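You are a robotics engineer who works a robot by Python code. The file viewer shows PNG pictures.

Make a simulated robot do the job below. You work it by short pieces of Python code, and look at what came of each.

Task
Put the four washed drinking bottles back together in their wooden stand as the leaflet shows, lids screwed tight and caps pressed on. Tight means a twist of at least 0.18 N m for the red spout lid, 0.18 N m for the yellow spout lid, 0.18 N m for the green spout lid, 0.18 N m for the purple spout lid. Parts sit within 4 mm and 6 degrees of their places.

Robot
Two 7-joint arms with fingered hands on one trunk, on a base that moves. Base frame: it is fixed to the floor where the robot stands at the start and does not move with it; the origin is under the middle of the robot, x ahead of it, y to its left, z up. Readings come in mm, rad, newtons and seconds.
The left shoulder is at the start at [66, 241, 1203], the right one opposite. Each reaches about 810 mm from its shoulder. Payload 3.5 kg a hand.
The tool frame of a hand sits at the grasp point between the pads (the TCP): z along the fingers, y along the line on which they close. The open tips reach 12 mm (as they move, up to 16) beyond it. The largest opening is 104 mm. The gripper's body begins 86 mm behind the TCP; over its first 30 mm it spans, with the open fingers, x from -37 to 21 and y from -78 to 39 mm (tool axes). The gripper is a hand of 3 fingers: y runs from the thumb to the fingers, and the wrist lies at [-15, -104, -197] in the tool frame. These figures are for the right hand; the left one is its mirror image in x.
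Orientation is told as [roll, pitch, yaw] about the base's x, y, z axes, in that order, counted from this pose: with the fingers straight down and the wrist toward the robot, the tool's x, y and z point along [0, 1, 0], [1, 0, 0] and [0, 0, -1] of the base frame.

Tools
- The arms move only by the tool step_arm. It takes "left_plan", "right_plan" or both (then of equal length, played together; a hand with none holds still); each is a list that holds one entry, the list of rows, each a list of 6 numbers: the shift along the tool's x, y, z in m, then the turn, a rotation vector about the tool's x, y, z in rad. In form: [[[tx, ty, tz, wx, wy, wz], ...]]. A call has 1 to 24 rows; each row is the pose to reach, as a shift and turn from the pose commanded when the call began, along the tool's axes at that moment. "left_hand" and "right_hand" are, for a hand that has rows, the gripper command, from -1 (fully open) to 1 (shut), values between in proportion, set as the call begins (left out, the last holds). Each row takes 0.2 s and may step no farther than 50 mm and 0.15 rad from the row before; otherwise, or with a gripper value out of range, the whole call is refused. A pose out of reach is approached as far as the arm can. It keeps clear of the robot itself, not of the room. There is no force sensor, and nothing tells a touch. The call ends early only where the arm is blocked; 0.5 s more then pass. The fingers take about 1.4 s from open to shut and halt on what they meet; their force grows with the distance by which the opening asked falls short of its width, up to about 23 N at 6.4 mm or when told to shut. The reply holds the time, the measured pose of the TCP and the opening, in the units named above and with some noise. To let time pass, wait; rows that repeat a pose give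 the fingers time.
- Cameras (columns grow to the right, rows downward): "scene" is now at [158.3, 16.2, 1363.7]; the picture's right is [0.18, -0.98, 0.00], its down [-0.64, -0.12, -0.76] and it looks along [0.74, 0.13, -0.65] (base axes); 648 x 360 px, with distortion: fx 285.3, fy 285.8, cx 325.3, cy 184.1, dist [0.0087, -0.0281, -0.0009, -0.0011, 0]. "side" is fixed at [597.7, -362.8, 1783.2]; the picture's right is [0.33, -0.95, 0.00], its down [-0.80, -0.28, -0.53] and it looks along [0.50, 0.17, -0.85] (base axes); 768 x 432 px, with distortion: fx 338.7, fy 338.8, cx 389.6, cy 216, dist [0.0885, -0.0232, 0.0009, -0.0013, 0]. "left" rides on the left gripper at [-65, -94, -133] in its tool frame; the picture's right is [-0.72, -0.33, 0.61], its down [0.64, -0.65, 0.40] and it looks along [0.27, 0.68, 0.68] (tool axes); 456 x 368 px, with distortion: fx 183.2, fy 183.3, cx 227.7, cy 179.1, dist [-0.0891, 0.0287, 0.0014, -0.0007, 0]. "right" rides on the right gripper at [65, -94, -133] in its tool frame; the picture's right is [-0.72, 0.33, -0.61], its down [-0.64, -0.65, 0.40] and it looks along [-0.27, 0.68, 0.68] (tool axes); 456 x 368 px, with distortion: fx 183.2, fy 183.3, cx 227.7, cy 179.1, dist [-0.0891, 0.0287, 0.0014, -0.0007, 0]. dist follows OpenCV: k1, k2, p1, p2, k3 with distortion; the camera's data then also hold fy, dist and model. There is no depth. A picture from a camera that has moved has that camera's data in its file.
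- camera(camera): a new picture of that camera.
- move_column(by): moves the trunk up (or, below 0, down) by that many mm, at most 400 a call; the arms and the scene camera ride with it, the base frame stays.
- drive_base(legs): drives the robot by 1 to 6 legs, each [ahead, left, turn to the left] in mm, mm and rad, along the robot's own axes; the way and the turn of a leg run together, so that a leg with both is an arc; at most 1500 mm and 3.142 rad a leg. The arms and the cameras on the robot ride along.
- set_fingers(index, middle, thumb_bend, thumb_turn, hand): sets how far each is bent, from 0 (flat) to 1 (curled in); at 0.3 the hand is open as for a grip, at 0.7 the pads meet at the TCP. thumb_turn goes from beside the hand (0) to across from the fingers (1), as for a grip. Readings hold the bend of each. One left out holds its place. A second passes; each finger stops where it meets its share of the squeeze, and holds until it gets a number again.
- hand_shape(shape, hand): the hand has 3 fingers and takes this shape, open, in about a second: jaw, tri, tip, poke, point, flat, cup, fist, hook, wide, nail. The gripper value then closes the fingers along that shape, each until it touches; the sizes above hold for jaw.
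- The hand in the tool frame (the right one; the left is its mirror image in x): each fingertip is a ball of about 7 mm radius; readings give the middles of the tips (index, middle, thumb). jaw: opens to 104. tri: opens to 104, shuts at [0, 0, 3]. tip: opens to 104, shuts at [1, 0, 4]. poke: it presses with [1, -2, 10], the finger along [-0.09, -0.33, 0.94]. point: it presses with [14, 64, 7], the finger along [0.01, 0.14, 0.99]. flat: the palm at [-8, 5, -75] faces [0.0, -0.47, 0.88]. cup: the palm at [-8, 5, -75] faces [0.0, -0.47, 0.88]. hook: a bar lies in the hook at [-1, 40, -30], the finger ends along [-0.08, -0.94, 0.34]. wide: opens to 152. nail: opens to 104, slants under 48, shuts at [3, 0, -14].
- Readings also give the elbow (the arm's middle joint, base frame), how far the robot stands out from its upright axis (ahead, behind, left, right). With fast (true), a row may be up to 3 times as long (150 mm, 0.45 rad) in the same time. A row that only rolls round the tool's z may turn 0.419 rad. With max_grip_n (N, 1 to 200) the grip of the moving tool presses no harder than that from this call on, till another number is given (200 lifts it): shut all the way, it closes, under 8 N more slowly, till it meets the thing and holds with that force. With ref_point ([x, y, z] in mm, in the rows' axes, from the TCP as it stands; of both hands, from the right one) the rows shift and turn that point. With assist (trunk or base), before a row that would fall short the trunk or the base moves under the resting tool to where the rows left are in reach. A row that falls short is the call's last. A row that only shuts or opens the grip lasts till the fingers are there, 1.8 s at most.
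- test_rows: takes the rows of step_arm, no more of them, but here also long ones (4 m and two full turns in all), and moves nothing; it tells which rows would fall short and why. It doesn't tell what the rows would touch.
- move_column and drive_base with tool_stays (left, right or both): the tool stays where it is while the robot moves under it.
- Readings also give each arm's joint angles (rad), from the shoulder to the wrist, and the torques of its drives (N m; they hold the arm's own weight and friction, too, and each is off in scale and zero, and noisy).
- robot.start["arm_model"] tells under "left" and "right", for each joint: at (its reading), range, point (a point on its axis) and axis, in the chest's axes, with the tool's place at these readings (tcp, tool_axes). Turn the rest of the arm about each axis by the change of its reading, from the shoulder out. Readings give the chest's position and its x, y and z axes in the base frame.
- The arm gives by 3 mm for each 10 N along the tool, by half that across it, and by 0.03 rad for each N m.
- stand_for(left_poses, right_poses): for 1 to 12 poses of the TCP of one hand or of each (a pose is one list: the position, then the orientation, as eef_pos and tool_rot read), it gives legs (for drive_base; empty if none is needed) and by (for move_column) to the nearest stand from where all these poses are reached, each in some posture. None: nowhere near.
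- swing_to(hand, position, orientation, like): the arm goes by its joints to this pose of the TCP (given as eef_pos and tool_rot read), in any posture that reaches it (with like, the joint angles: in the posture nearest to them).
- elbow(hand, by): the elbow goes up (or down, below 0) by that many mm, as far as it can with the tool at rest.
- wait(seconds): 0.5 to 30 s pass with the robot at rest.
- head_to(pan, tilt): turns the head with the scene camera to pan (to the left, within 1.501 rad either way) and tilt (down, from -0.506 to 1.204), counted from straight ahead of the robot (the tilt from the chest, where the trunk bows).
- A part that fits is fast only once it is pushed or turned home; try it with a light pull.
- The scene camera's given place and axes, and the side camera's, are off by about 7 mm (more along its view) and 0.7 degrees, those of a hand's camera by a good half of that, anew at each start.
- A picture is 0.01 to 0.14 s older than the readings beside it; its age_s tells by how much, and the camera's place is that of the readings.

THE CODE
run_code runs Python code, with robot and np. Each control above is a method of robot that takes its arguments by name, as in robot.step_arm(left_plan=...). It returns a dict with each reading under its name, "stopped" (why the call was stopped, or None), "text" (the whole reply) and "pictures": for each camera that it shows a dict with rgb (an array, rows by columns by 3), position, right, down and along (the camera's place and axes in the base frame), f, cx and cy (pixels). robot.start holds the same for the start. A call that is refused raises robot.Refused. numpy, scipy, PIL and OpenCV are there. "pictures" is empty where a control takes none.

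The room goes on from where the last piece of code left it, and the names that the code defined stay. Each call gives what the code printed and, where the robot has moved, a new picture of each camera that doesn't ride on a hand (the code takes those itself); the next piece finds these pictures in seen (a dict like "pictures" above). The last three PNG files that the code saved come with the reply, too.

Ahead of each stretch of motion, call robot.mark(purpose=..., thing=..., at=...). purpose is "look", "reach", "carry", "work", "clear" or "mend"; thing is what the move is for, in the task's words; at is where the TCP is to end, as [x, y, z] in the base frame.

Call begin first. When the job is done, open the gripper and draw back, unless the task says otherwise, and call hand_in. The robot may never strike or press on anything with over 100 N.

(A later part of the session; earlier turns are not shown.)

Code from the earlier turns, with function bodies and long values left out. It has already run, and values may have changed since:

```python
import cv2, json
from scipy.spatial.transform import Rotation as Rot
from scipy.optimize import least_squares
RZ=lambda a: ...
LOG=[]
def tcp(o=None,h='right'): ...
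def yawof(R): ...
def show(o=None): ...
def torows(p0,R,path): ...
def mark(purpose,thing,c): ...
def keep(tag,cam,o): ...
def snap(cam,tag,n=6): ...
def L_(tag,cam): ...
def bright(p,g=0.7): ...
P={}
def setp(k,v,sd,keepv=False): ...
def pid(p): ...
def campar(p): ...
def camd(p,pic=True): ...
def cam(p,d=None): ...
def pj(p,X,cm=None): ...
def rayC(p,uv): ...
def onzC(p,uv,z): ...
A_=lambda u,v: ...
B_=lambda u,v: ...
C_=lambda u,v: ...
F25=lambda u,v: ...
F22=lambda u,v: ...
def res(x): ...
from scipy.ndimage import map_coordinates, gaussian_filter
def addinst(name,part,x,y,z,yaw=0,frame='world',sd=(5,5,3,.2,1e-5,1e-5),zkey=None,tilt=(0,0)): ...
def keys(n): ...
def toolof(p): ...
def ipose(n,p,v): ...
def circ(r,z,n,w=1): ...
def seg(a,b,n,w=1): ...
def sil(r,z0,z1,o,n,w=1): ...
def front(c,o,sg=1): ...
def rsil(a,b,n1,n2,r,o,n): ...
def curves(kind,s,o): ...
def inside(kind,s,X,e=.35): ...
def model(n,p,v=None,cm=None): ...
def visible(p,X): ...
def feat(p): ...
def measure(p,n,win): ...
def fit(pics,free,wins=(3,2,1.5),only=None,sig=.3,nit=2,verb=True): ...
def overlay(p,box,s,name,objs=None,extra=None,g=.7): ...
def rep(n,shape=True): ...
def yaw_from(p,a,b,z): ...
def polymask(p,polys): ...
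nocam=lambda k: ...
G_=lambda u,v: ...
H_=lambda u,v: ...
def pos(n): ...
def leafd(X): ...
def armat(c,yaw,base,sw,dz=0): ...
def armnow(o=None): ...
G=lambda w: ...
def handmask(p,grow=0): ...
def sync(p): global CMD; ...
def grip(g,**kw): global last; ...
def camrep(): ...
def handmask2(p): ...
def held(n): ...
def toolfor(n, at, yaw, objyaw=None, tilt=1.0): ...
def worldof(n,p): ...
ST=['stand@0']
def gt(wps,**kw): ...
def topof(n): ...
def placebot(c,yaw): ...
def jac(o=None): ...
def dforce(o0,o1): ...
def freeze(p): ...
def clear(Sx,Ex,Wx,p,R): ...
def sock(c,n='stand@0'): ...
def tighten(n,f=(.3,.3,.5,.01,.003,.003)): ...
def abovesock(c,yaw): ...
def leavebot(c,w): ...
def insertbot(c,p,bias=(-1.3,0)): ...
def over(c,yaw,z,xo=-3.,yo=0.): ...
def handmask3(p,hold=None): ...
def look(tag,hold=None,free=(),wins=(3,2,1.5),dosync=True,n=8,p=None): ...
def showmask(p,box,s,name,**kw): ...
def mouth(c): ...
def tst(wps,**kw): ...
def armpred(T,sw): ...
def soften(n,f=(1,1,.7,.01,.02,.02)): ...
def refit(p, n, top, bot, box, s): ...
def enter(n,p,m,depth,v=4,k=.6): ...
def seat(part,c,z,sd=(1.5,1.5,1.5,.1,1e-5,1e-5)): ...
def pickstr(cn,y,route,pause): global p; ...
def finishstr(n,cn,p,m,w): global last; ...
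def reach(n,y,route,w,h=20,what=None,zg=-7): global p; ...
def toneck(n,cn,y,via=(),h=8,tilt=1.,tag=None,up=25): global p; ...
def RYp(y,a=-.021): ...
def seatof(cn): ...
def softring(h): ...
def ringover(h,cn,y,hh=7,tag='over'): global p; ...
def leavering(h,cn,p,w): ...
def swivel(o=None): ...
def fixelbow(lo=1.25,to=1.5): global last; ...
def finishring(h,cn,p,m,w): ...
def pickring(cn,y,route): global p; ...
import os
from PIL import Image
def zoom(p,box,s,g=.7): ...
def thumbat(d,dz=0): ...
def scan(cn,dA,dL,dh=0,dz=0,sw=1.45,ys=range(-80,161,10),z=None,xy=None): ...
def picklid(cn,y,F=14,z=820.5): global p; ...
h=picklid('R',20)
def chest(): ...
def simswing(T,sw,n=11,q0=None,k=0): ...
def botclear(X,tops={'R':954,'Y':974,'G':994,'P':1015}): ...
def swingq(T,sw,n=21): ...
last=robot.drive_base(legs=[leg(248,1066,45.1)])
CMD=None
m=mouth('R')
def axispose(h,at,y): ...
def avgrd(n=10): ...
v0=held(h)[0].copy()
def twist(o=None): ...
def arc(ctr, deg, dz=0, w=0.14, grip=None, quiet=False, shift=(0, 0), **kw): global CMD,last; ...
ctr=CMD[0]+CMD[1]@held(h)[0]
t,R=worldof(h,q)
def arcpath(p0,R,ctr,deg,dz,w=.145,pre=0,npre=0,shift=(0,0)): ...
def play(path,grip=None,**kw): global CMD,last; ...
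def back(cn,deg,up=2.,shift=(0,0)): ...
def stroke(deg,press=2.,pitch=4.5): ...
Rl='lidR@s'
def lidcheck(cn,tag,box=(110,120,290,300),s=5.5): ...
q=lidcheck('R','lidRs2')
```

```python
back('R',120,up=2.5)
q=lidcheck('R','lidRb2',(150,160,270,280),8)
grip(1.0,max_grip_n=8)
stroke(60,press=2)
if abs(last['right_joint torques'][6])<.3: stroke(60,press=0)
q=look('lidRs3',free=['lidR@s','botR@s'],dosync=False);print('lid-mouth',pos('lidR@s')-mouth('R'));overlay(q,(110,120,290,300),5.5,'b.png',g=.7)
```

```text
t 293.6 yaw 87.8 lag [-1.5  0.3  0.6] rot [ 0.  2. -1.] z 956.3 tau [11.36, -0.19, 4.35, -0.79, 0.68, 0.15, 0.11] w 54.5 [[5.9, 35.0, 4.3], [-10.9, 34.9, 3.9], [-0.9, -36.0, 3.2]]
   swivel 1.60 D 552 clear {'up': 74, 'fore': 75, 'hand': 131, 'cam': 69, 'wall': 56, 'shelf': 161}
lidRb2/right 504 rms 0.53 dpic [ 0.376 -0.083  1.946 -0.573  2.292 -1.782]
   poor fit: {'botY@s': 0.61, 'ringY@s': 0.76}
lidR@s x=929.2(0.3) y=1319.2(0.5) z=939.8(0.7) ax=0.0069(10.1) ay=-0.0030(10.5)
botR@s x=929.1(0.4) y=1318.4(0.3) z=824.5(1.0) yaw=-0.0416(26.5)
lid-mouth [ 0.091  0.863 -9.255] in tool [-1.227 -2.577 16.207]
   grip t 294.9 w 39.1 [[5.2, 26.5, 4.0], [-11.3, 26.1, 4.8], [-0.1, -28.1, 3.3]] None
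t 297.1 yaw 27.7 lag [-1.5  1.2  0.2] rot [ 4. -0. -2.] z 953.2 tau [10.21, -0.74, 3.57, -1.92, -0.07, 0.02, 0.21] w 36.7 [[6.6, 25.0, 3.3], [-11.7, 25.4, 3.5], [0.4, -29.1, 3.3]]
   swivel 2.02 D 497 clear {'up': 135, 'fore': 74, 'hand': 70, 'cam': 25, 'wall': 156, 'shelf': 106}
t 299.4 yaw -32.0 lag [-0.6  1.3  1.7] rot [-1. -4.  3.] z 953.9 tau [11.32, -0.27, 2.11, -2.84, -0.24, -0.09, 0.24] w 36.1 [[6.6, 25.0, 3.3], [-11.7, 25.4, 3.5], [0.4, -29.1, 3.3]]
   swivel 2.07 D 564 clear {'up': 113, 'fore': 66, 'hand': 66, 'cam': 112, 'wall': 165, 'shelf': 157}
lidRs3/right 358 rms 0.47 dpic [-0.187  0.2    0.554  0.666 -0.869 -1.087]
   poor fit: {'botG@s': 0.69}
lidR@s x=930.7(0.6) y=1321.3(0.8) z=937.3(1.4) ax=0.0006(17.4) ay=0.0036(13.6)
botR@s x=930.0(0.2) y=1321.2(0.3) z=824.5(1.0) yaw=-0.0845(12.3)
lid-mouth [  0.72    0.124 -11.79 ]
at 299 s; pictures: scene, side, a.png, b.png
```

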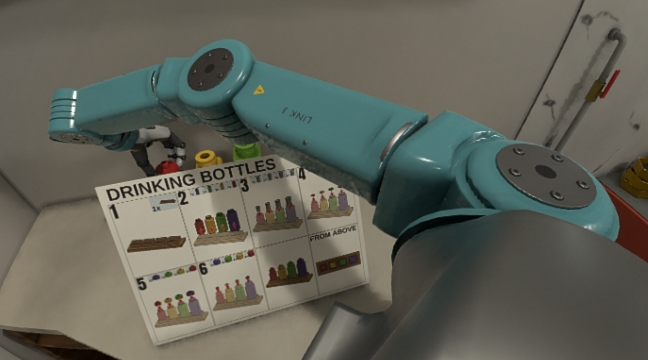

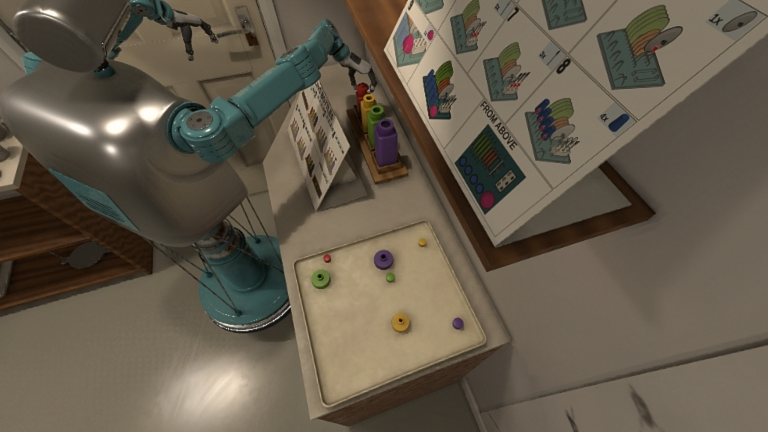

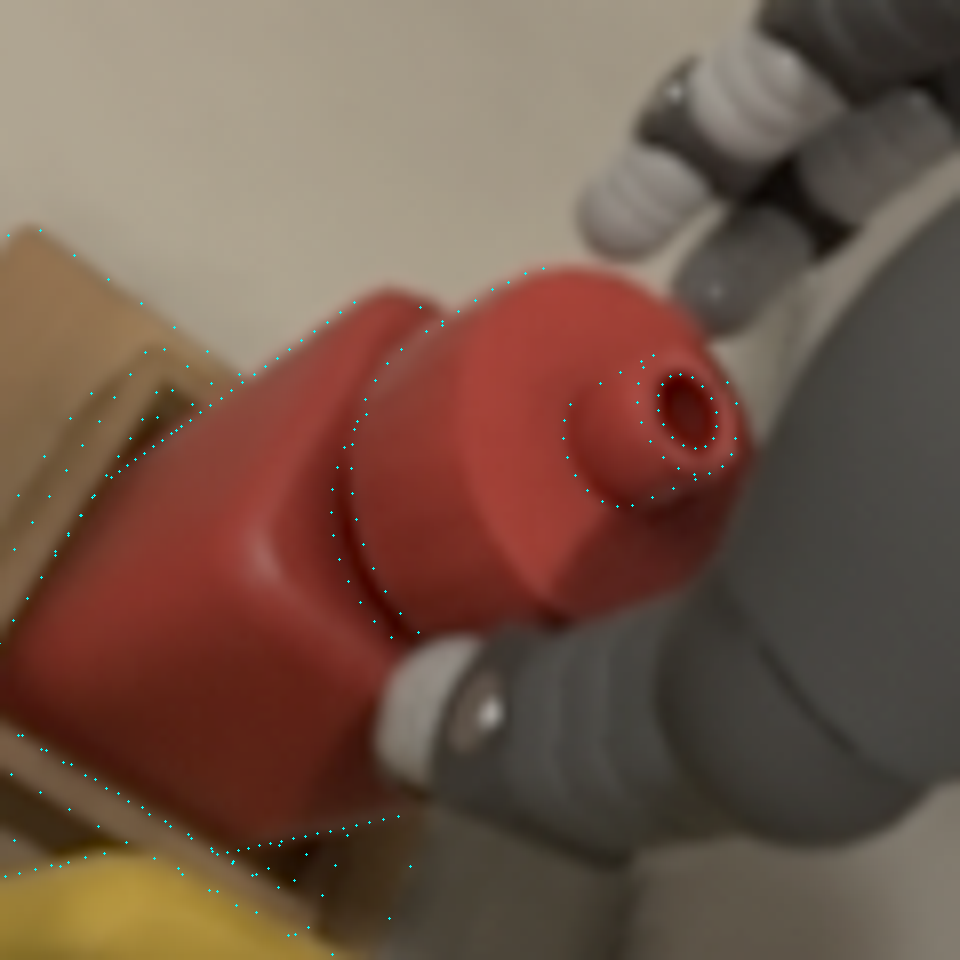

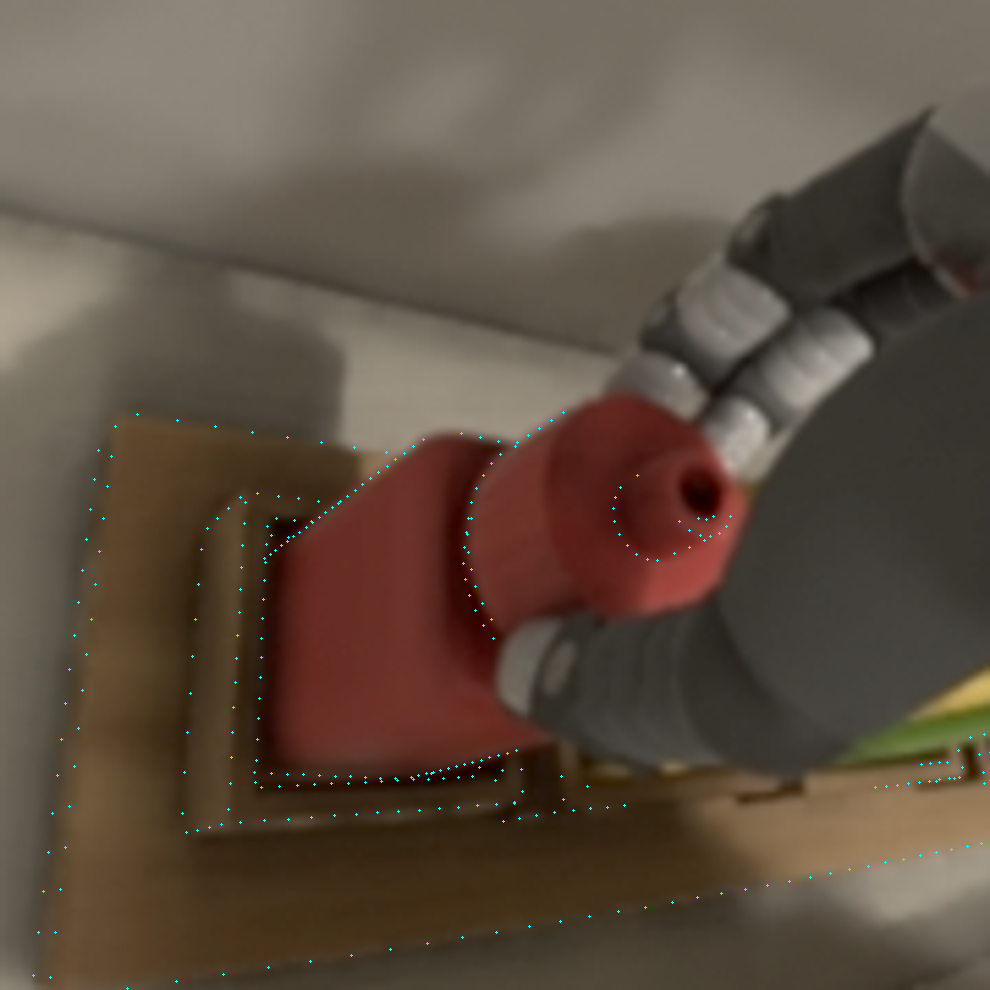

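```python
back('R',120,up=2.)
q=lidcheck('R','lidRb3',(150,160,270,280),8)
grip(1.0,max_grip_n=8)
stroke(60,press=2)
q=look('lidRs4',free=['lidR@s','botR@s'],dosync=False);print('lid-mouth',pos('lidR@s')-mouth('R'));overlay(q,(110,120,290,300),5.5,'b.png',g=.7)
```

```text
t 304.7 yaw 87.9 lag [-2.4  0.9 -0.2] rot [4. 3. 1.] z 954.0 tau [12.12, 0.59, 3.9, -0.77, 0.5, 0.3, 0.15] w 57.1 [[5.4, 35.3, 4.2], [-10.9, 35.5, 3.6], [0.1, -36.1, 3.1]]
   swivel 1.63 D 552 clear {'up': 77, 'fore': 76, 'hand': 130, 'cam': 68, 'wall': 57, 'shelf': 159}
lidRb3/right 506 rms 0.52 dpic [ 0.443  0.084  0.327 -0.512  0.279 -0.702]
   poor fit: {'ringY@s': 0.77}
lidR@s x=929.5(0.3) y=1319.7(0.6) z=938.4(0.8) ax=0.0069(11.5) ay=0.0085(12.0)
botR@s x=929.3(0.3) y=1318.6(0.3) z=824.5(1.0) yaw=-0.0591(19.4)
lid-mouth [  0.18    1.102 -10.684] in tool [-1.975 -2.958 14.825]
   grip t 306.0 w 38.2 [[5.4, 24.1, 4.0], [-11.7, 24.8, 4.2], [-0.3, -30.2, 3.6]] None
t 308.1 yaw 28.0 lag [-0.8  0.8  1. ] rot [ 2. -5.  2.] z 952.5 tau [9.92, -1.67, 4.13, -2.64, -0.12, 0.0, 0.15] w 38.4 [[5.4, 24.1, 4.0], [-11.0, 24.5, 3.0], [-0.3, -30.2, 3.6]]
   swivel 1.99 D 497 clear {'up': 130, 'fore': 72, 'hand': 69, 'cam': 24, 'wall': 155, 'shelf': 110}
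lidRs4/right 490 rms 0.54 dpic [-0.913  0.197  1.32  -1.745 -4.178 -2.679]
   poor fit: {'botY@s': 0.69, 'ringY@s': 0.7}
lidR@s x=928.8(0.7) y=1321.3(0.2) z=938.1(1.1) ax=0.0111(11.5) ay=-0.0035(17.6)
botR@s x=927.1(0.3) y=1321.2(0.2) z=824.5(1.0) yaw=-0.0378(13.3)
lid-mouth [  1.674   0.165 -10.951]
at 308 s; pictures: scene, side, a.png, b.png
```

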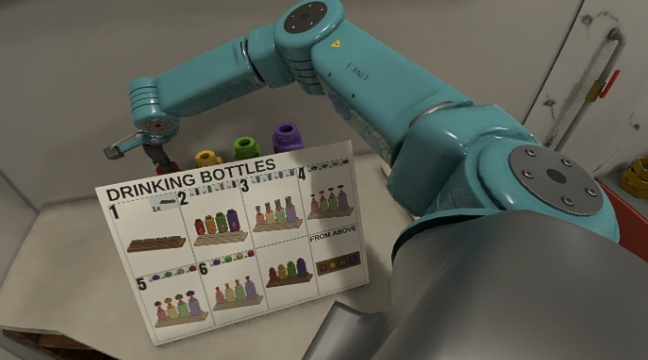

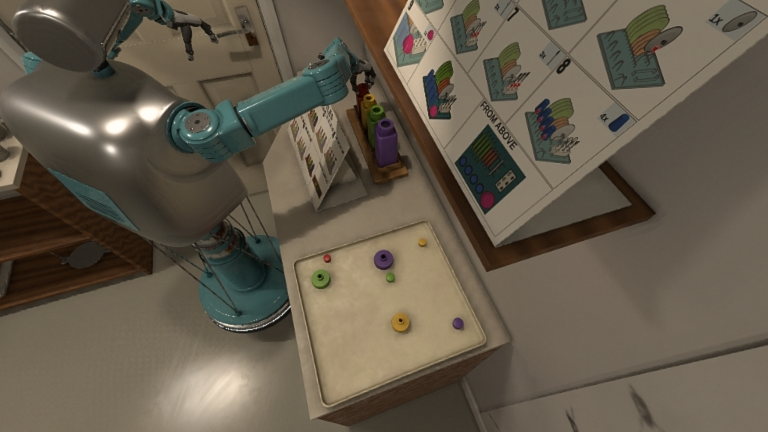

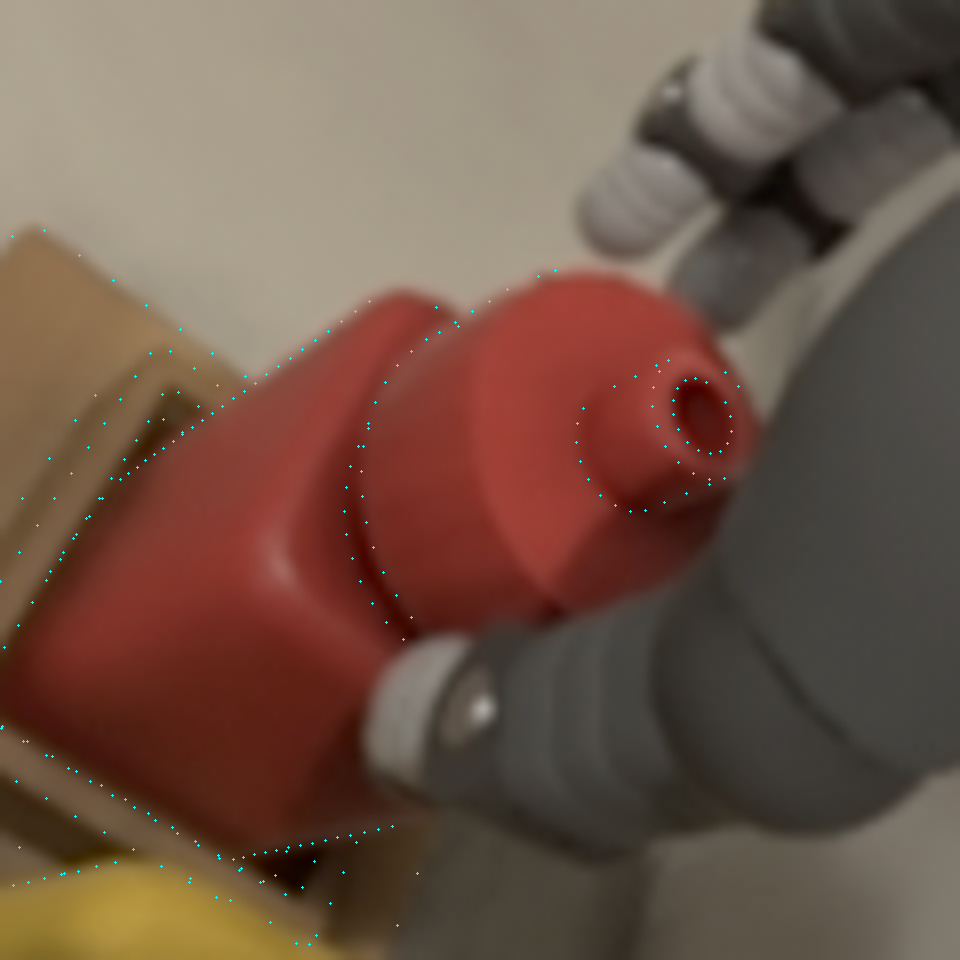

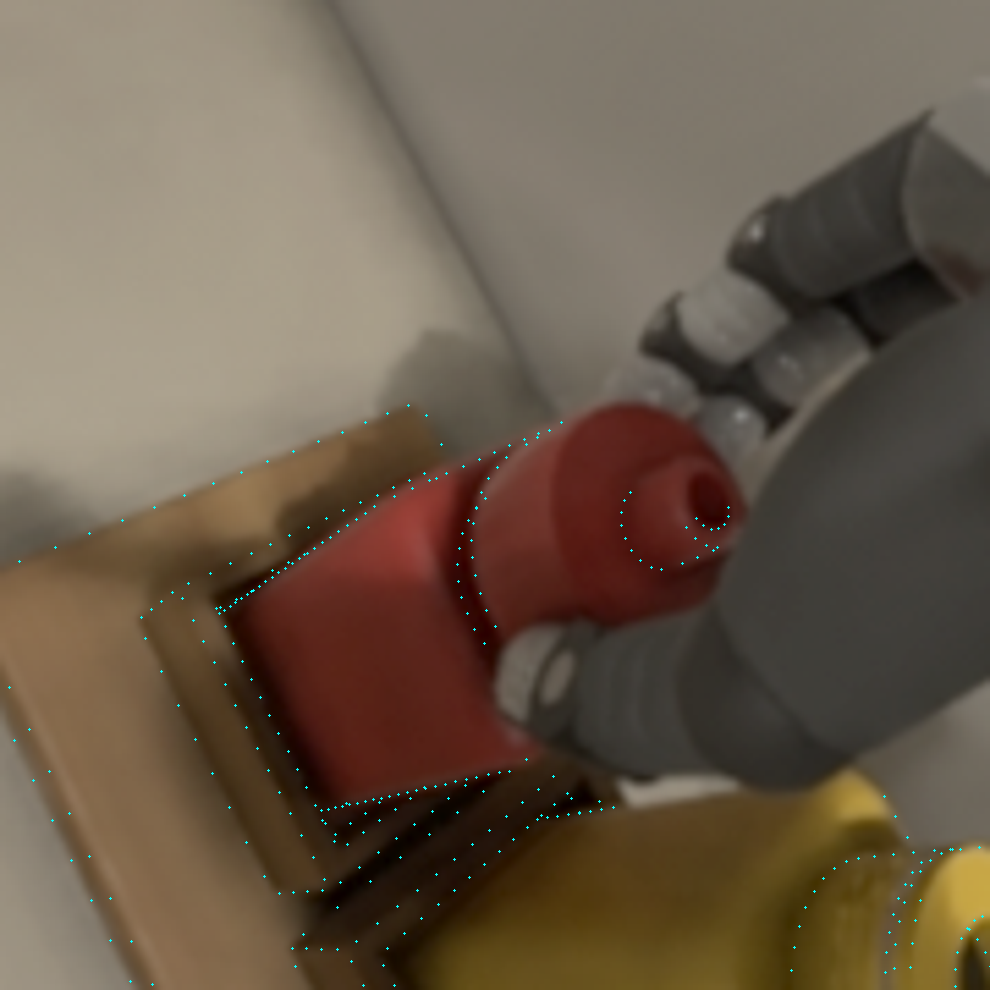

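```python
stroke(60,press=0,pitch=3)
q=look('lidRs4b',free=['lidR@s','botR@s'],dosync=False);print('lid-mouth',pos('lidR@s')-mouth('R'));overlay(q,(110,120,290,300),5.5,'b.png',g=.7)
Image.fromarray(zoom(q,(180,180,255,245),13,.55)).save('a.png')
```

```text
t 310.3 yaw -32.1 lag [-1.1 -0.3 -0.5] rot [-2.  2.  0.] z 950.5 tau [10.93, -1.56, 2.86, -1.76, 0.46, -0.05, 0.07] w 37.1 [[5.4, 24.1, 4.0], [-11.0, 24.5, 3.0], [-0.3, -30.2, 3.6]]
   swivel 2.02 D 566 clear {'up': 111, 'fore': 64, 'hand': 64, 'cam': 111, 'wall': 166, 'shelf': 160}
lidRs4b/right 349 rms 0.47 dpic [-0.464 -0.245  0.545  2.419 -2.3   -2.029]
lidR@s x=928.8(0.5) y=1321.3(0.6) z=936.6(1.2) ax=0.0047(17.0) ay=0.0074(11.7)
botR@s x=929.1(0.2) y=1320.7(0.3) z=824.5(1.0) yaw=-0.0764(12.5)
lid-mouth [ -0.276   0.567 -12.466]
at 310 s; pictures: scene, side, b.png, a.png
```

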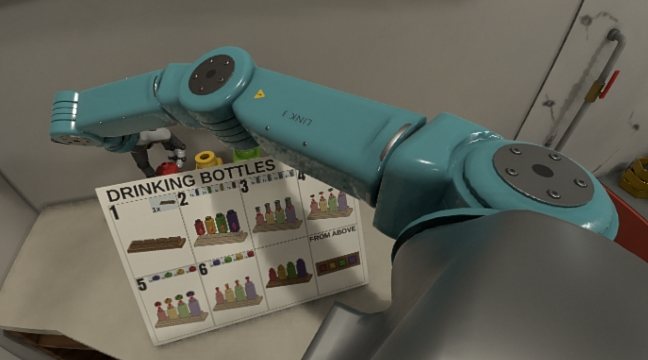

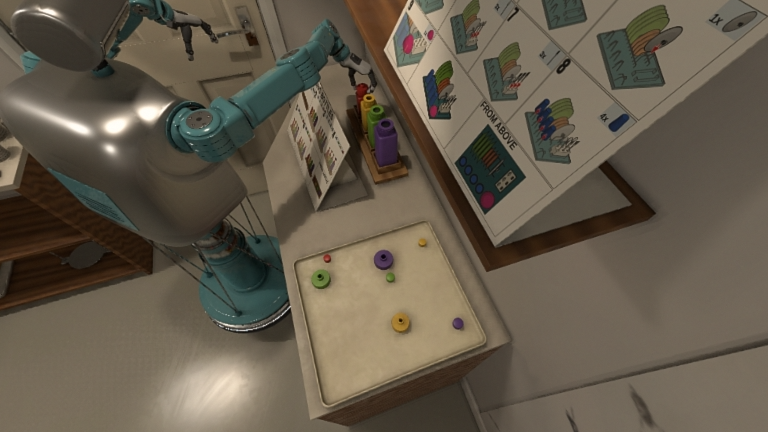

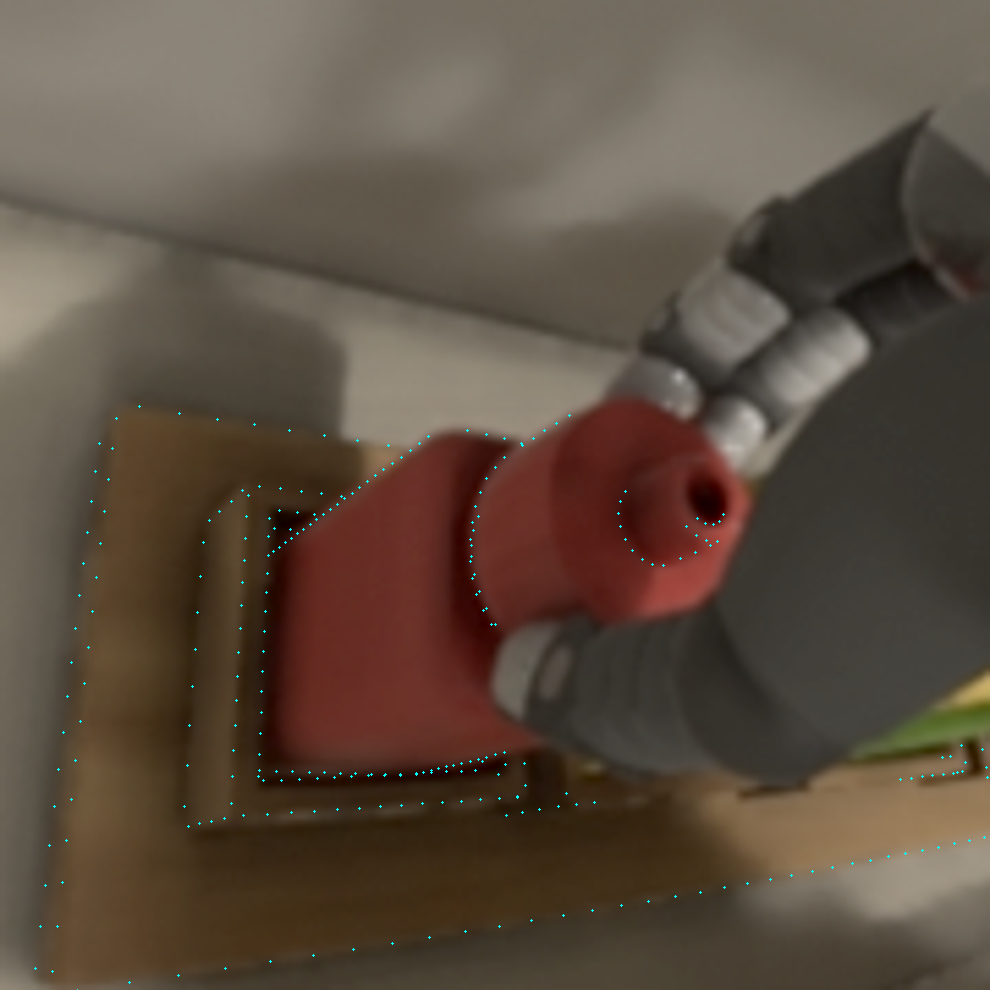

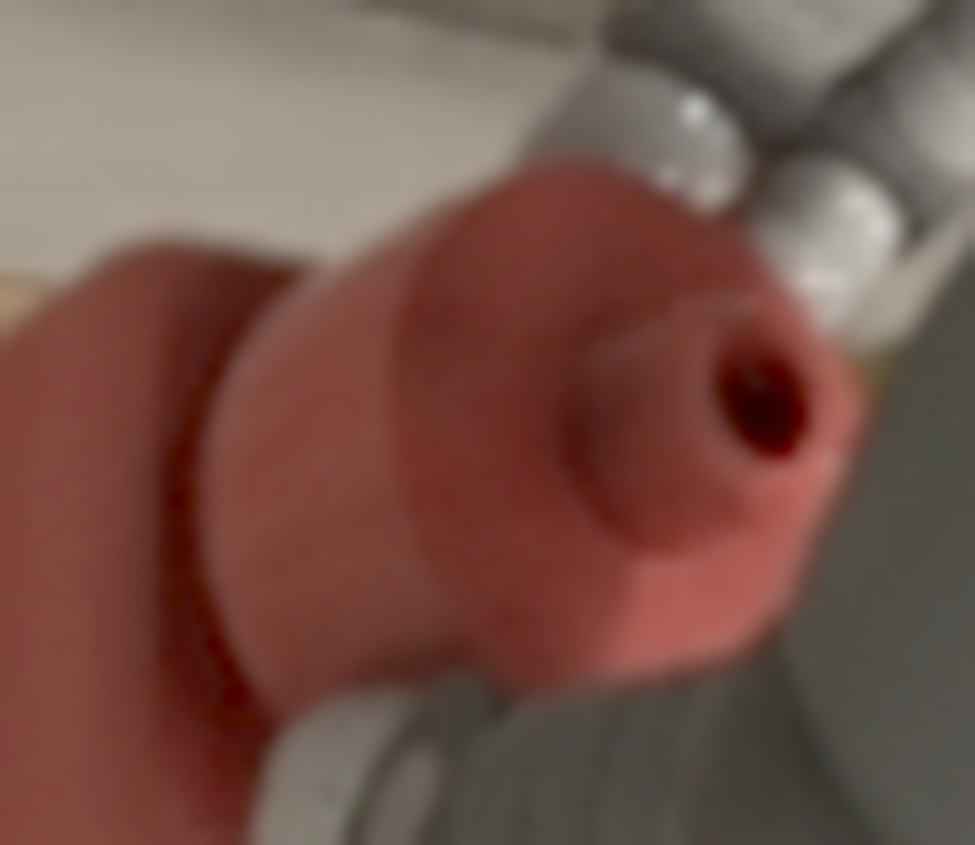

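```python
SIG=np.array([.45,.45,.35,.3,.1,.08,.04])
def wrench(t0,t1,o=None,at=None):
    J=jac(o or last);dt=np.array(t1)-np.array(t0)
    A=np.r_[J.T/SIG[:,None],np.diag([.1,.1,.1,1/.15,1/.15,.5])];b=np.r_[dt/SIG,np.zeros(6)]
    x=np.linalg.lstsq(A,b,rcond=None)[0];return x,np.sqrt(np.diag(np.linalg.inv(A.T@A)))   # wrench the hand puts on the thing
E={'s1':[10.82,-0.56,2.98,-1.99,0.19,-0.07,0.22],'s2':[11.41,0.36,2.18,-2.61,-0.21,-0.31,0.16],'s3':[11.32,-0.27,2.11,-2.84,-0.24,-0.09,0.24],'s4':[10.93,-1.56,2.86,-1.76,0.46,-0.05,0.07]}
for k,v in E.items():print(k,wrench(E['s1'],v)[0].round(2))
print(wrench(E['s1'],E['s4'])[1]);print(jac().round(3));print(last['right_joint angles'])
ims=[]
for tag in('lidRs1','lidRs2','lidRs3','lidRs4b'):
    print(tag,[f for f in os.listdir('pics') if tag in f])
```

```text
s1 [0. 0. 0. 0. 0. 0.]
s2 [ 1.17 -1.55  0.91 -0.01 -0.01  0.08]
s3 [ 1.82 -0.39  0.39 -0.05 -0.03  0.01]
s4 [-1.4   0.16  0.37 -0.01  0.03  0.13]
[0.725 0.725 0.737 0.139 0.125 0.095]
[[ 0.181  0.374 -0.149 -0.268 -0.186  0.057  0.029]
 [ 0.182 -0.463  0.233  0.139  0.046  0.214  0.024]
 [ 0.6   -0.002  0.073 -0.131 -0.106 -0.019  0.009]
 [ 0.711  0.024  0.846 -0.257  0.364  0.79   0.525]
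 [-0.703  0.024  0.531  0.354  0.898 -0.156 -0.326]
 [-0.    -0.999  0.033  0.899 -0.249  0.592 -0.786]]
[1.728, 0.23, -2.03, 0.681, 1.293, -1.477, 1.864]
lidRs1 []
lidRs2 []
lidRs3 []
lidRs4b []
at 310 s; pictures: none, as the robot has not moved
```

```python
def getp(tag,cam='right'):return [x for x in LOG if x['tag']==tag and x['cam']==cam][-1]
def shiftof(a,b,box):
    # sub-pixel shift of patch box from a to b
    from scipy.optimize import minimize
    A=gaussian_filter(a['rgb'].astype(float),(.6,.6,0));B=gaussian_filter(b['rgb'].astype(float),(.6,.6,0));yy,xx=np.mgrid[box[1]:box[3],box[0]:box[2]]
    pa=A[box[1]:box[3],box[0]:box[2]]
    def f(d):
        pb=np.stack([map_coordinates(B[...,k],[yy+d[1],xx+d[0]],order=1) for k in range(3)],-1);g=(pa*pb).sum()/(pb*pb).sum();return (pb*g-pa).ravel()
    r=least_squares(f,[.3,.3],diff_step=None,x_scale=1,method='lm');return r.x
for ref,tags,bb,lb in(('lidRs1',('lidRs2','lidRs3','lidRs4b'),(176,194,196,212),(222,199,244,218)),('lidRb1',('lidRin2','lidRb2','lidRb3'),(180,193,203,208),(226,203,243,221))):
    a=getp(ref)
    for tg in tags:
        b=getp(tg);s1=shiftof(a,b,bb);s2=shiftof(a,b,lb);print(ref,tg,'bottle',s1.round(2),'spout',s2.round(2),'diff',(s2-s1).round(2),'cam z',(toolof(b)[0]-toolof(a)[0]).round(1))
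a=getp('lidRs1');X=mouth('R')+[0,0,23];print('px per mm up',pj(a,X+[0,0,1])-pj(a,X),'shoulder',pj(a,X+[0,0,-42])-pj(a,X+[0,0,-43]))
row=lambda tags,box:np.concatenate([zoom(getp(t),box,4,.6) for t in tags],1)
Image.fromarray(np.concatenate([row(('lidRs1','lidRs2','lidRs3','lidRs4b'),(170,180,255,265)),row(('lidRin2','lidRb1','lidRb2','lidRb3'),(170,180,255,265))],0)).save('a.png')
```

```text
lidRs1 lidRs2 bottle [ 2.19 -0.62] spout [ 1.43 -0.92] diff [-0.76 -0.3 ] cam z [ 0.1 -0.4 -1.7]
lidRs1 lidRs3 bottle [ 0.86 -0.75] spout [ 0.19 -0.82] diff [-0.67 -0.07] cam z [ 0.   0.2 -2.5]
lidRs1 lidRs4b bottle [ 2.18 -1.25] spout [ 0.94 -0.59] diff [-1.24  0.66] cam z [-0.6 -0.  -4.6]
lidRb1 lidRin2 bottle [-1.12 -0.87] spout [ 0.16 -1.  ] diff [ 1.28 -0.13] cam z [ 0.9 -1.1  1.2]
lidRb1 lidRb2 bottle [-0.25 -1.1 ] spout [-1.67 -0.59] diff [-1.41  0.51] cam z [ 0.7 -1.2 -0.1]
lidRb1 lidRb3 bottle [ 1.16 -0.89] spout [ 0.2  -0.28] diff [-0.95  0.61] cam z [ 0.2 -0.3 -2.9]
px per mm up [ 0.75  -0.345] shoulder [ 0.535 -0.243]
at 310 s; pictures: a.png
```

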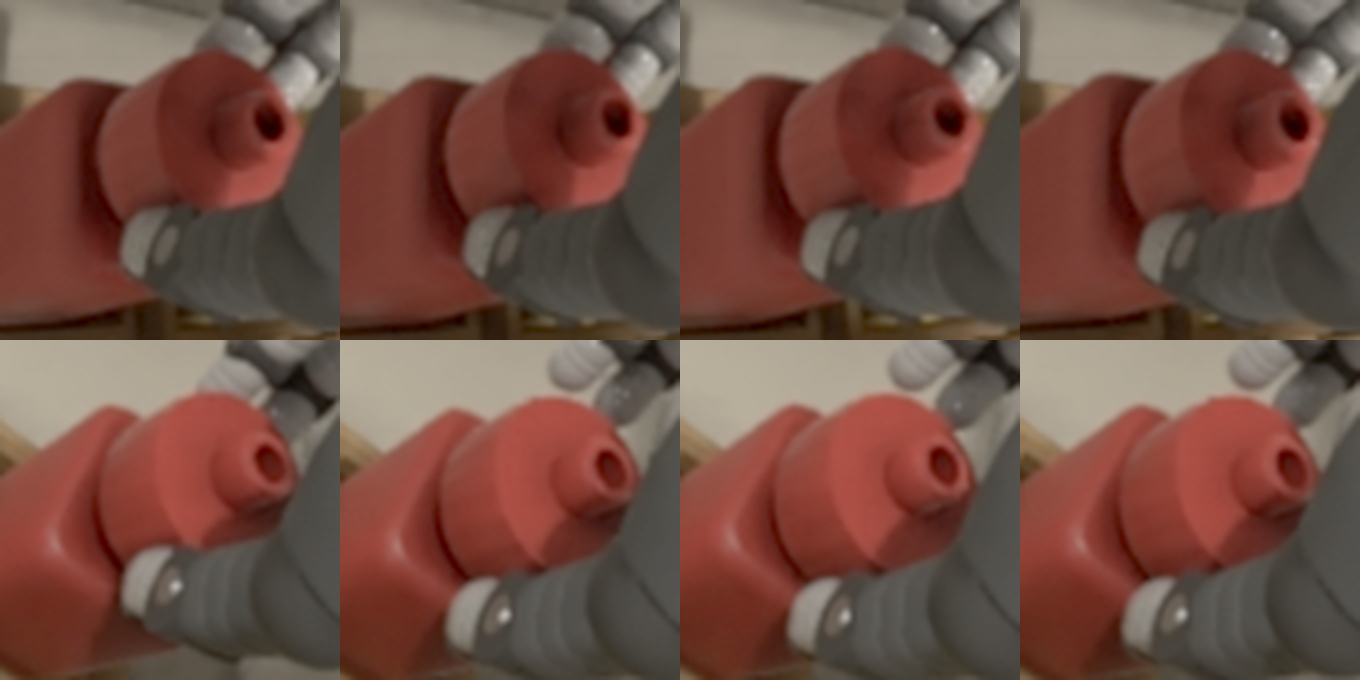

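```python
grip(1.0,max_grip_n=22);o0=last;print(o0['right_joint torques'])
q0=snap('right','lidRt0',8);s0=snap('side','lidRt0',8)
stroke(7,press=0,pitch=0)
print('wrench',wrench(o0['right_joint torques'],last['right_joint torques'])[0].round(2))
q=look('lidRt1',free=['lidR@s','botR@s'],dosync=False);print('lid-mouth',pos('lidR@s')-mouth('R'));overlay(q,(110,120,290,300),5.5,'b.png',g=.7)
s1=snap('side','lidRt1',8);print('stand shift px',shiftof(s0,s1,(368,155,412,186)))
```

```text
grip t 310.9 w 35.6 [[5.4, 24.1, 4.0], [-10.2, 23.4, 3.8], [-1.0, -27.8, 3.1]] None
[10.83, -1.54, 2.69, -1.81, 0.32, 0.07, 0.17]
t 311.7 yaw -39.1 lag [-1.2 -0.1 -0.4] rot [-2.  0.  1.] z 950.6 tau [11.73, -0.66, 2.11, -2.26, 0.04, -0.15, 0.11] w 34.4 [[7.4, 22.9, 3.7], [-10.2, 23.4, 3.8], [0.2, -28.7, 2.6]]
   swivel 2.01 D 578 clear {'up': 108, 'fore': 61, 'hand': 69, 'cam': 125, 'wall': 159, 'shelf': 174}
wrench [ 0.44 -1.44  1.52  0.02  0.03  0.07]
lidRt1/right 255 rms 0.47 dpic [-0.252  0.859  0.249 -0.872 -0.153 -0.355]
lidR@s x=929.3(0.4) y=1321.9(0.7) z=936.8(1.2) ax=0.0040(17.9) ay=0.0070(12.1)
botR@s x=929.2(0.2) y=1320.8(0.3) z=824.5(1.0) yaw=-0.0812(11.1)
lid-mouth [  0.082   1.135 -12.248]
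stand shift px [-0.015  0.002]
at 312 s; pictures: scene, side, b.png
```

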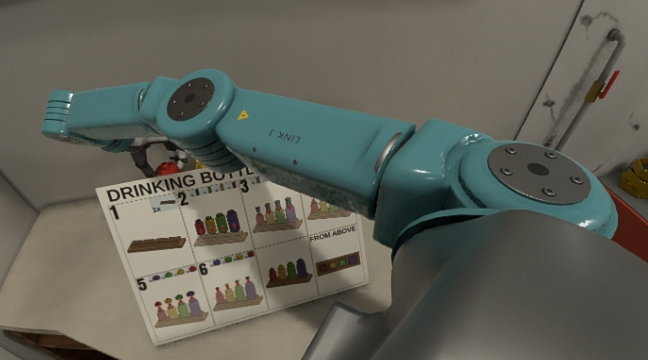

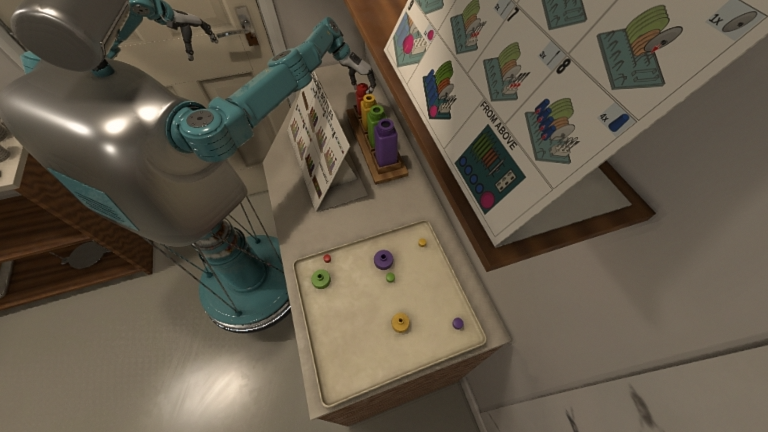

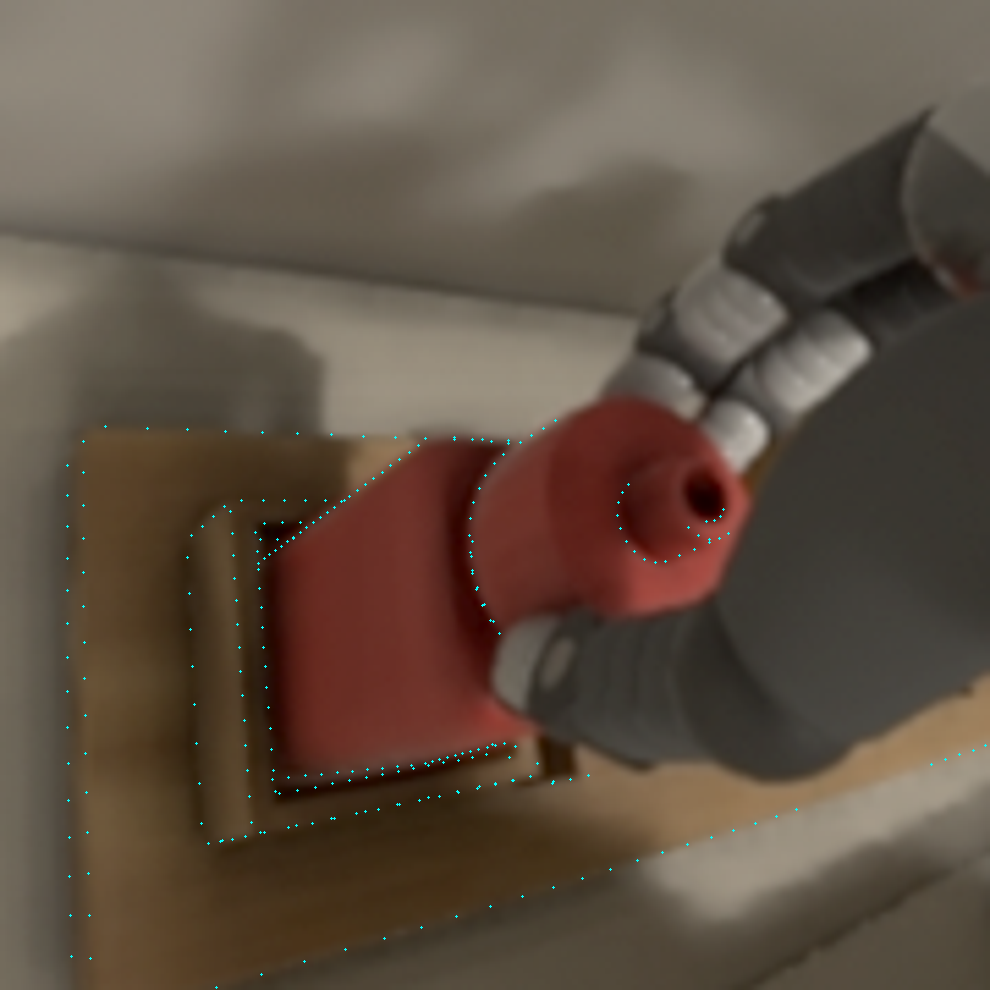

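```python
qn=snap('right','lidRt1n',60)
def hp(p,box,s=11,gain=14):
    a=np.log(p['rgb'][...,0].astype(float)+p['rgb'][...,1]+p['rgb'][...,2]+10);d=a-gaussian_filter(a,2.0)
    d=np.clip(.5+gain*d[box[1]:box[3],box[0]:box[2]],0,1);return cv2.resize((d*255).astype('u1'),None,fx=s,fy=s,interpolation=cv2.INTER_CUBIC)
box=(188,188,250,240)
Image.fromarray(np.concatenate([np.concatenate([hp(qn,box),hp(getp('lidRt0'),box)],1),np.concatenate([hp(getp('lidRb2'),box),hp(getp('lidRb3'),box)],1)],0)).save('a.png')
```

```text
at 312 s; pictures: a.png
```

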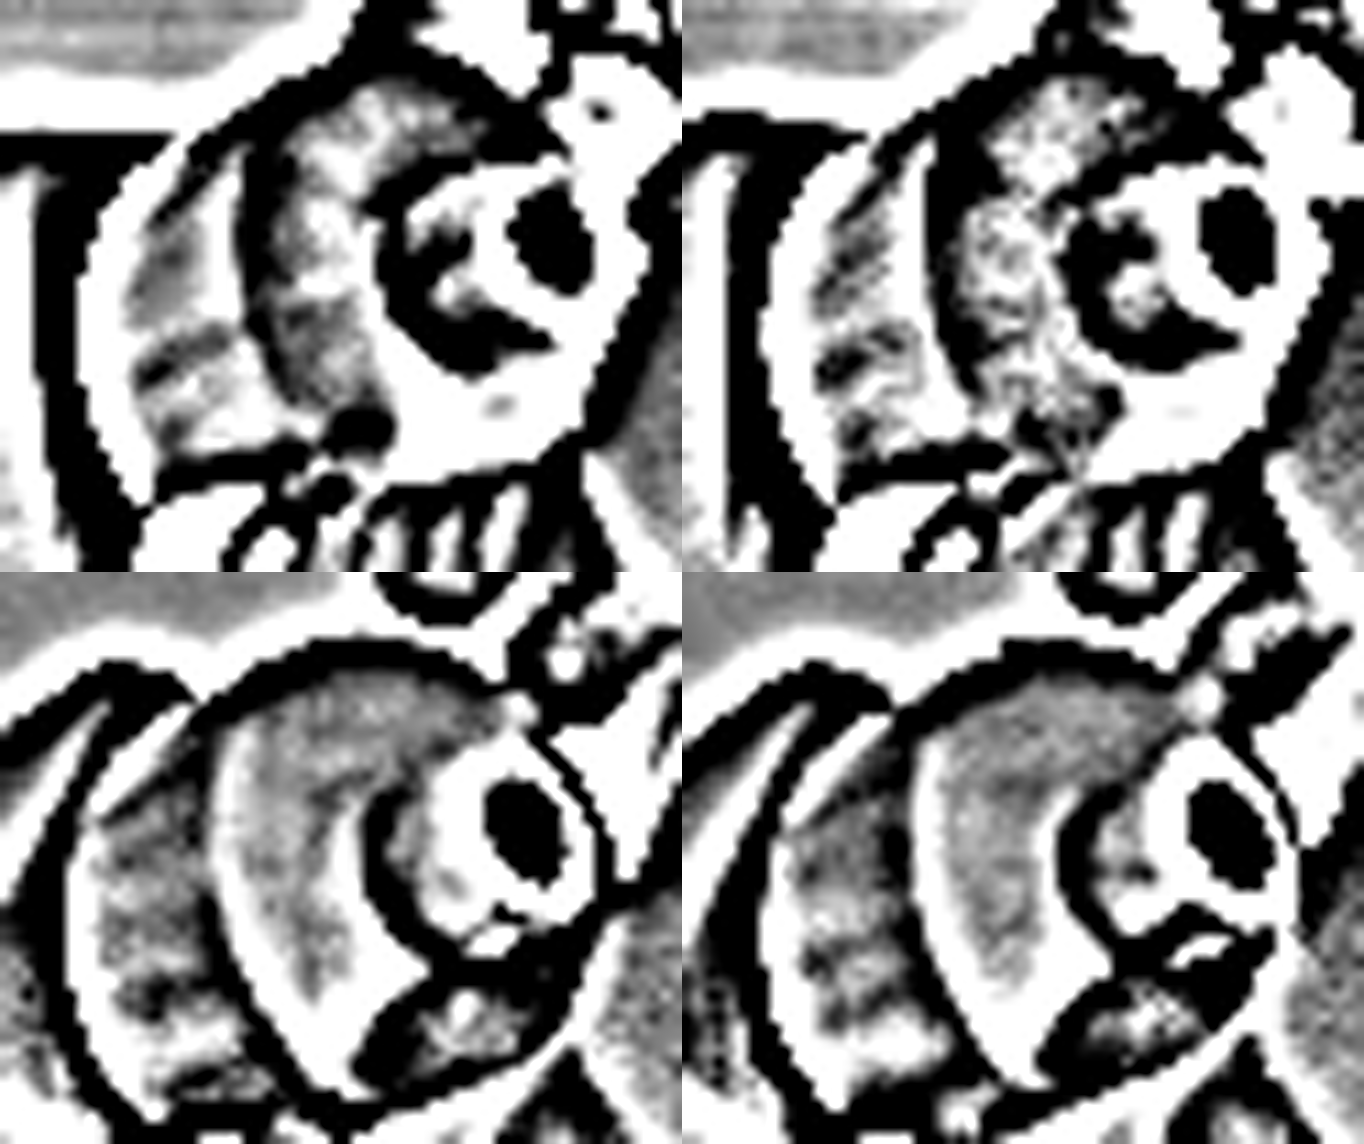

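```python
def unwrap(p,cn,ctr,z0,ang=np.arange(-75,76,1.)):
    # side of the lid against the angle from the camera's bearing
    o=cam(p)[0];b=np.arctan2(o[1]-ctr[1],o[0]-ctr[0]);r=P['lid%s.ro'%cn];zs=np.arange(3.5,17.6,.5)
    A,Z=np.meshgrid(np.radians(ang)+b,zs);X=np.c_[ctr[0]+r*np.cos(A.ravel()),ctr[1]+r*np.sin(A.ravel()),z0+Z.ravel()];u=pj(p,X)
    im=np.log(p['rgb'].astype(float).sum(2)+10);v=map_coordinates(im,[u[:,1],u[:,0]],order=3).reshape(A.shape)
    return v-gaussian_filter(v,(0,7),mode='nearest'),np.degrees(b)
def lidpose(p,cn='R'):
    l='lid%s@s'%cn;sv={k:P[k] for k in keys(l)};ob=p.get('objs');mk=p.get('mask')
    p['objs']=[l];p['mask']=handmask3(p);fit([p],lambda k:k.startswith(l+'.'),wins=(4,3,2,1.5),verb=False);x=pos(l);P.update(sv);p['objs']=ob;p['mask']=mk;return x
rows=[];tags=['lidRin2','lidRs1','lidRb1','lidRs2','lidRb2','lidRs3','lidRb3','lidRs4','lidRs4b','lidRt0','lidRt1n']
for tg in tags:
    pp=getp(tg);x=lidpose(pp);u,b=unwrap(pp,'R',x,x[2]);print(tg,x.round(1),round(b))
    im=cv2.resize((np.clip(.5+22*gaussian_filter(u,(3,.5)),0,1)*255).astype('u1'),None,fx=7,fy=3,interpolation=cv2.INTER_CUBIC);cv2.putText(im,tg,(2,20),0,.6,255,2);rows+=[im,np.zeros((4,im.shape[1]),'u1')]
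Image.fromarray(np.concatenate(rows,0)).save('a.png')
```

```text
lidRin2 [ 930.1 1320.5  940.4] -127
lidRs1 [ 930.1 1321.   938.9] 114
lidRb1 [ 929.7 1319.6  940.8] -127
lidRs2 [ 930.1 1320.   939.6] 114
lidRb2 [ 929.2 1319.5  939.1] -126
lidRs3 [ 930.6 1321.5  937.6] 114
lidRb3 [ 929.4 1319.6  938.7] -127
lidRs4 [ 928.8 1321.4  938.1] 173
lidRs4b [ 928.8 1321.3  936.6] 113
lidRt0 [ 928.3 1321.   937.2] 113
lidRt1n [ 930.2 1321.9  937.6] 107
at 312 s; pictures: a.png
```

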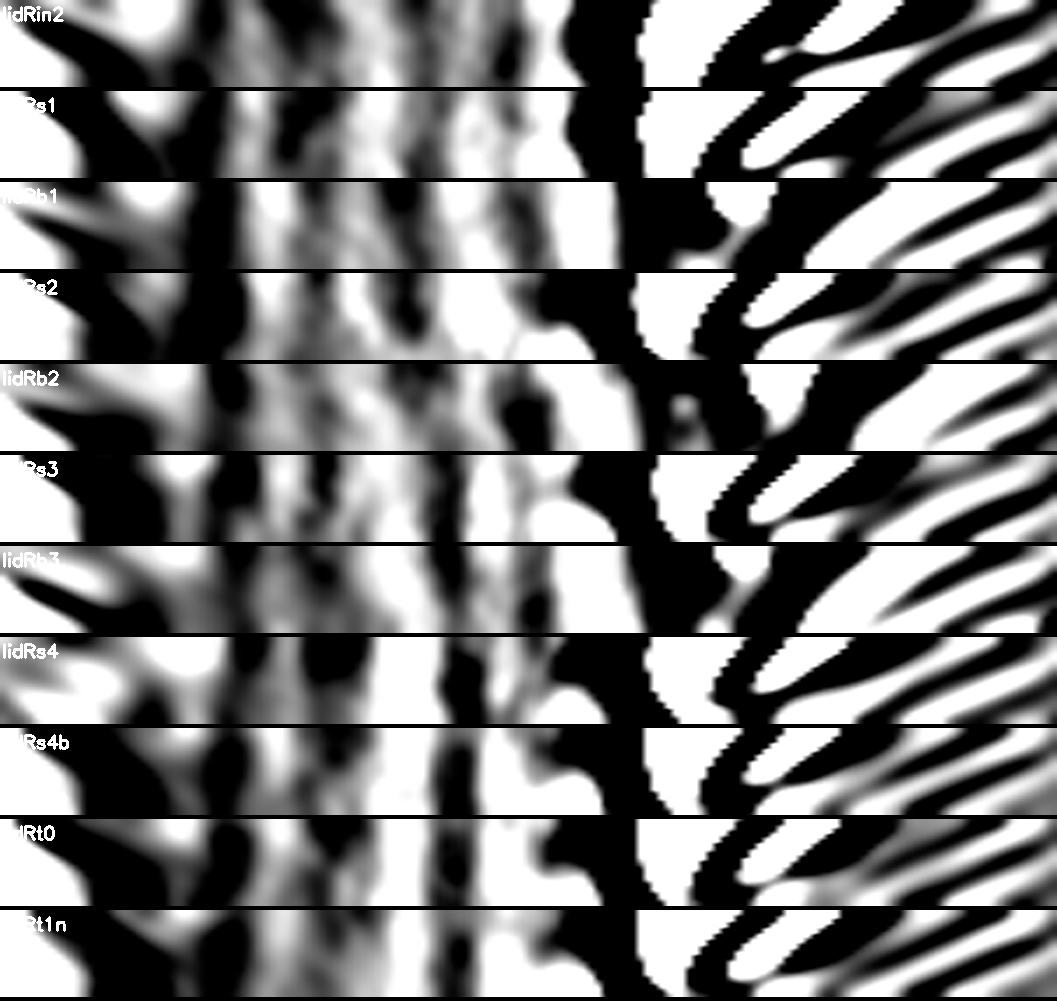

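```python
back('R',127,up=1.5)
q=lidcheck('R','lidRb4',(150,160,270,280),8)
grip(1.0,max_grip_n=9);o0=last;print(o0['right_joint torques']);snap('right','lidRg5',16)
stroke(67.5,press=1.5,pitch=3);snap('right','lidRs5',16)
def stripes(tags,cn='R',name='b.png'):
    rows=[]
    for tg in tags:
        pp=getp(tg);x=lidpose(pp,cn);u,b=unwrap(pp,cn,x,x[2],np.arange(-60,16,1.));print(tg,x.round(1),round(b))
        im=cv2.resize((np.clip(.5+22*gaussian_filter(u,(3,.5)),0,1)*255).astype('u1'),None,fx=10,fy=3,interpolation=cv2.INTER_CUBIC);cv2.putText(im,tg,(2,20),0,.6,128,2);rows+=[im,np.zeros((4,im.shape[1]),'u1')]
    Image.fromarray(np.concatenate(rows,0)).save(name)
stripes(['lidRb1','lidRb4','lidRg5','lidRs5'])
s1=snap('side','lidRs5',8);print('stand shift px',shiftof(s0,s1,(368,155,412,186)))
```

```text
t 316.9 yaw 88.2 lag [-2.2 -0.  -1.3] rot [-2.  0.  6.] z 951.2 tau [12.34, 0.8, 3.87, -0.74, 0.5, 0.29, 0.18] w 54.6 [[6.2, 35.4, 3.2], [-11.9, 35.4, 4.8], [-0.6, -36.4, 2.5]]
   swivel 1.62 D 553 clear {'up': 72, 'fore': 72, 'hand': 130, 'cam': 68, 'wall': 56, 'shelf': 164}
lidRb4/right 492 rms 0.60 dpic [-0.069 -0.75   0.098  1.536 -1.641  1.742]
   poor fit: {'botY@s': 0.64, 'ringY@s': 0.79, 'lidR@s': 0.79}
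lidR@s x=927.5(0.4) y=1319.5(0.7) z=939.1(0.8) ax=-0.0051(13.4) ay=0.0089(13.1)
botR@s x=929.5(0.3) y=1318.7(0.4) z=824.5(1.0) yaw=-0.0518(17.2)
lid-mouth [-1.983  0.81  -9.923] in tool [ 0.661 -3.077 12.298]
   grip t 318.4 w 37.8 [[6.1, 25.8, 4.1], [-11.2, 26.4, 3.7], [-0.2, -27.9, 3.5]] None
[11.89, 0.31, 4.4, -0.77, 0.61, 0.24, 0.17]
t 320.9 yaw 20.4 lag [-2.5 -0.9  0.3] rot [ 3. -2.  1.] z 950.7 tau [10.54, -1.46, 4.15, -2.73, 0.0, 0.1, 0.14] w 38.1 [[6.1, 25.8, 4.1], [-11.2, 26.4, 3.7], [-1.3, -27.2, 3.0]]
   swivel 2.00 D 499 clear {'up': 128, 'fore': 66, 'hand': 63, 'cam': 25, 'wall': 163, 'shelf': 113}
lidRb1 [ 929.5 1319.5  941.1] -127
lidRb4 [ 929.4 1318.9  938. ] -127
lidRg5 [ 928.9 1321.4  939.5] -126
lidRs5 [ 929.6 1322.5  938.8] 167
stand shift px [-0.784  0.357]
at 321 s; pictures: scene, side, a.png, b.png
```

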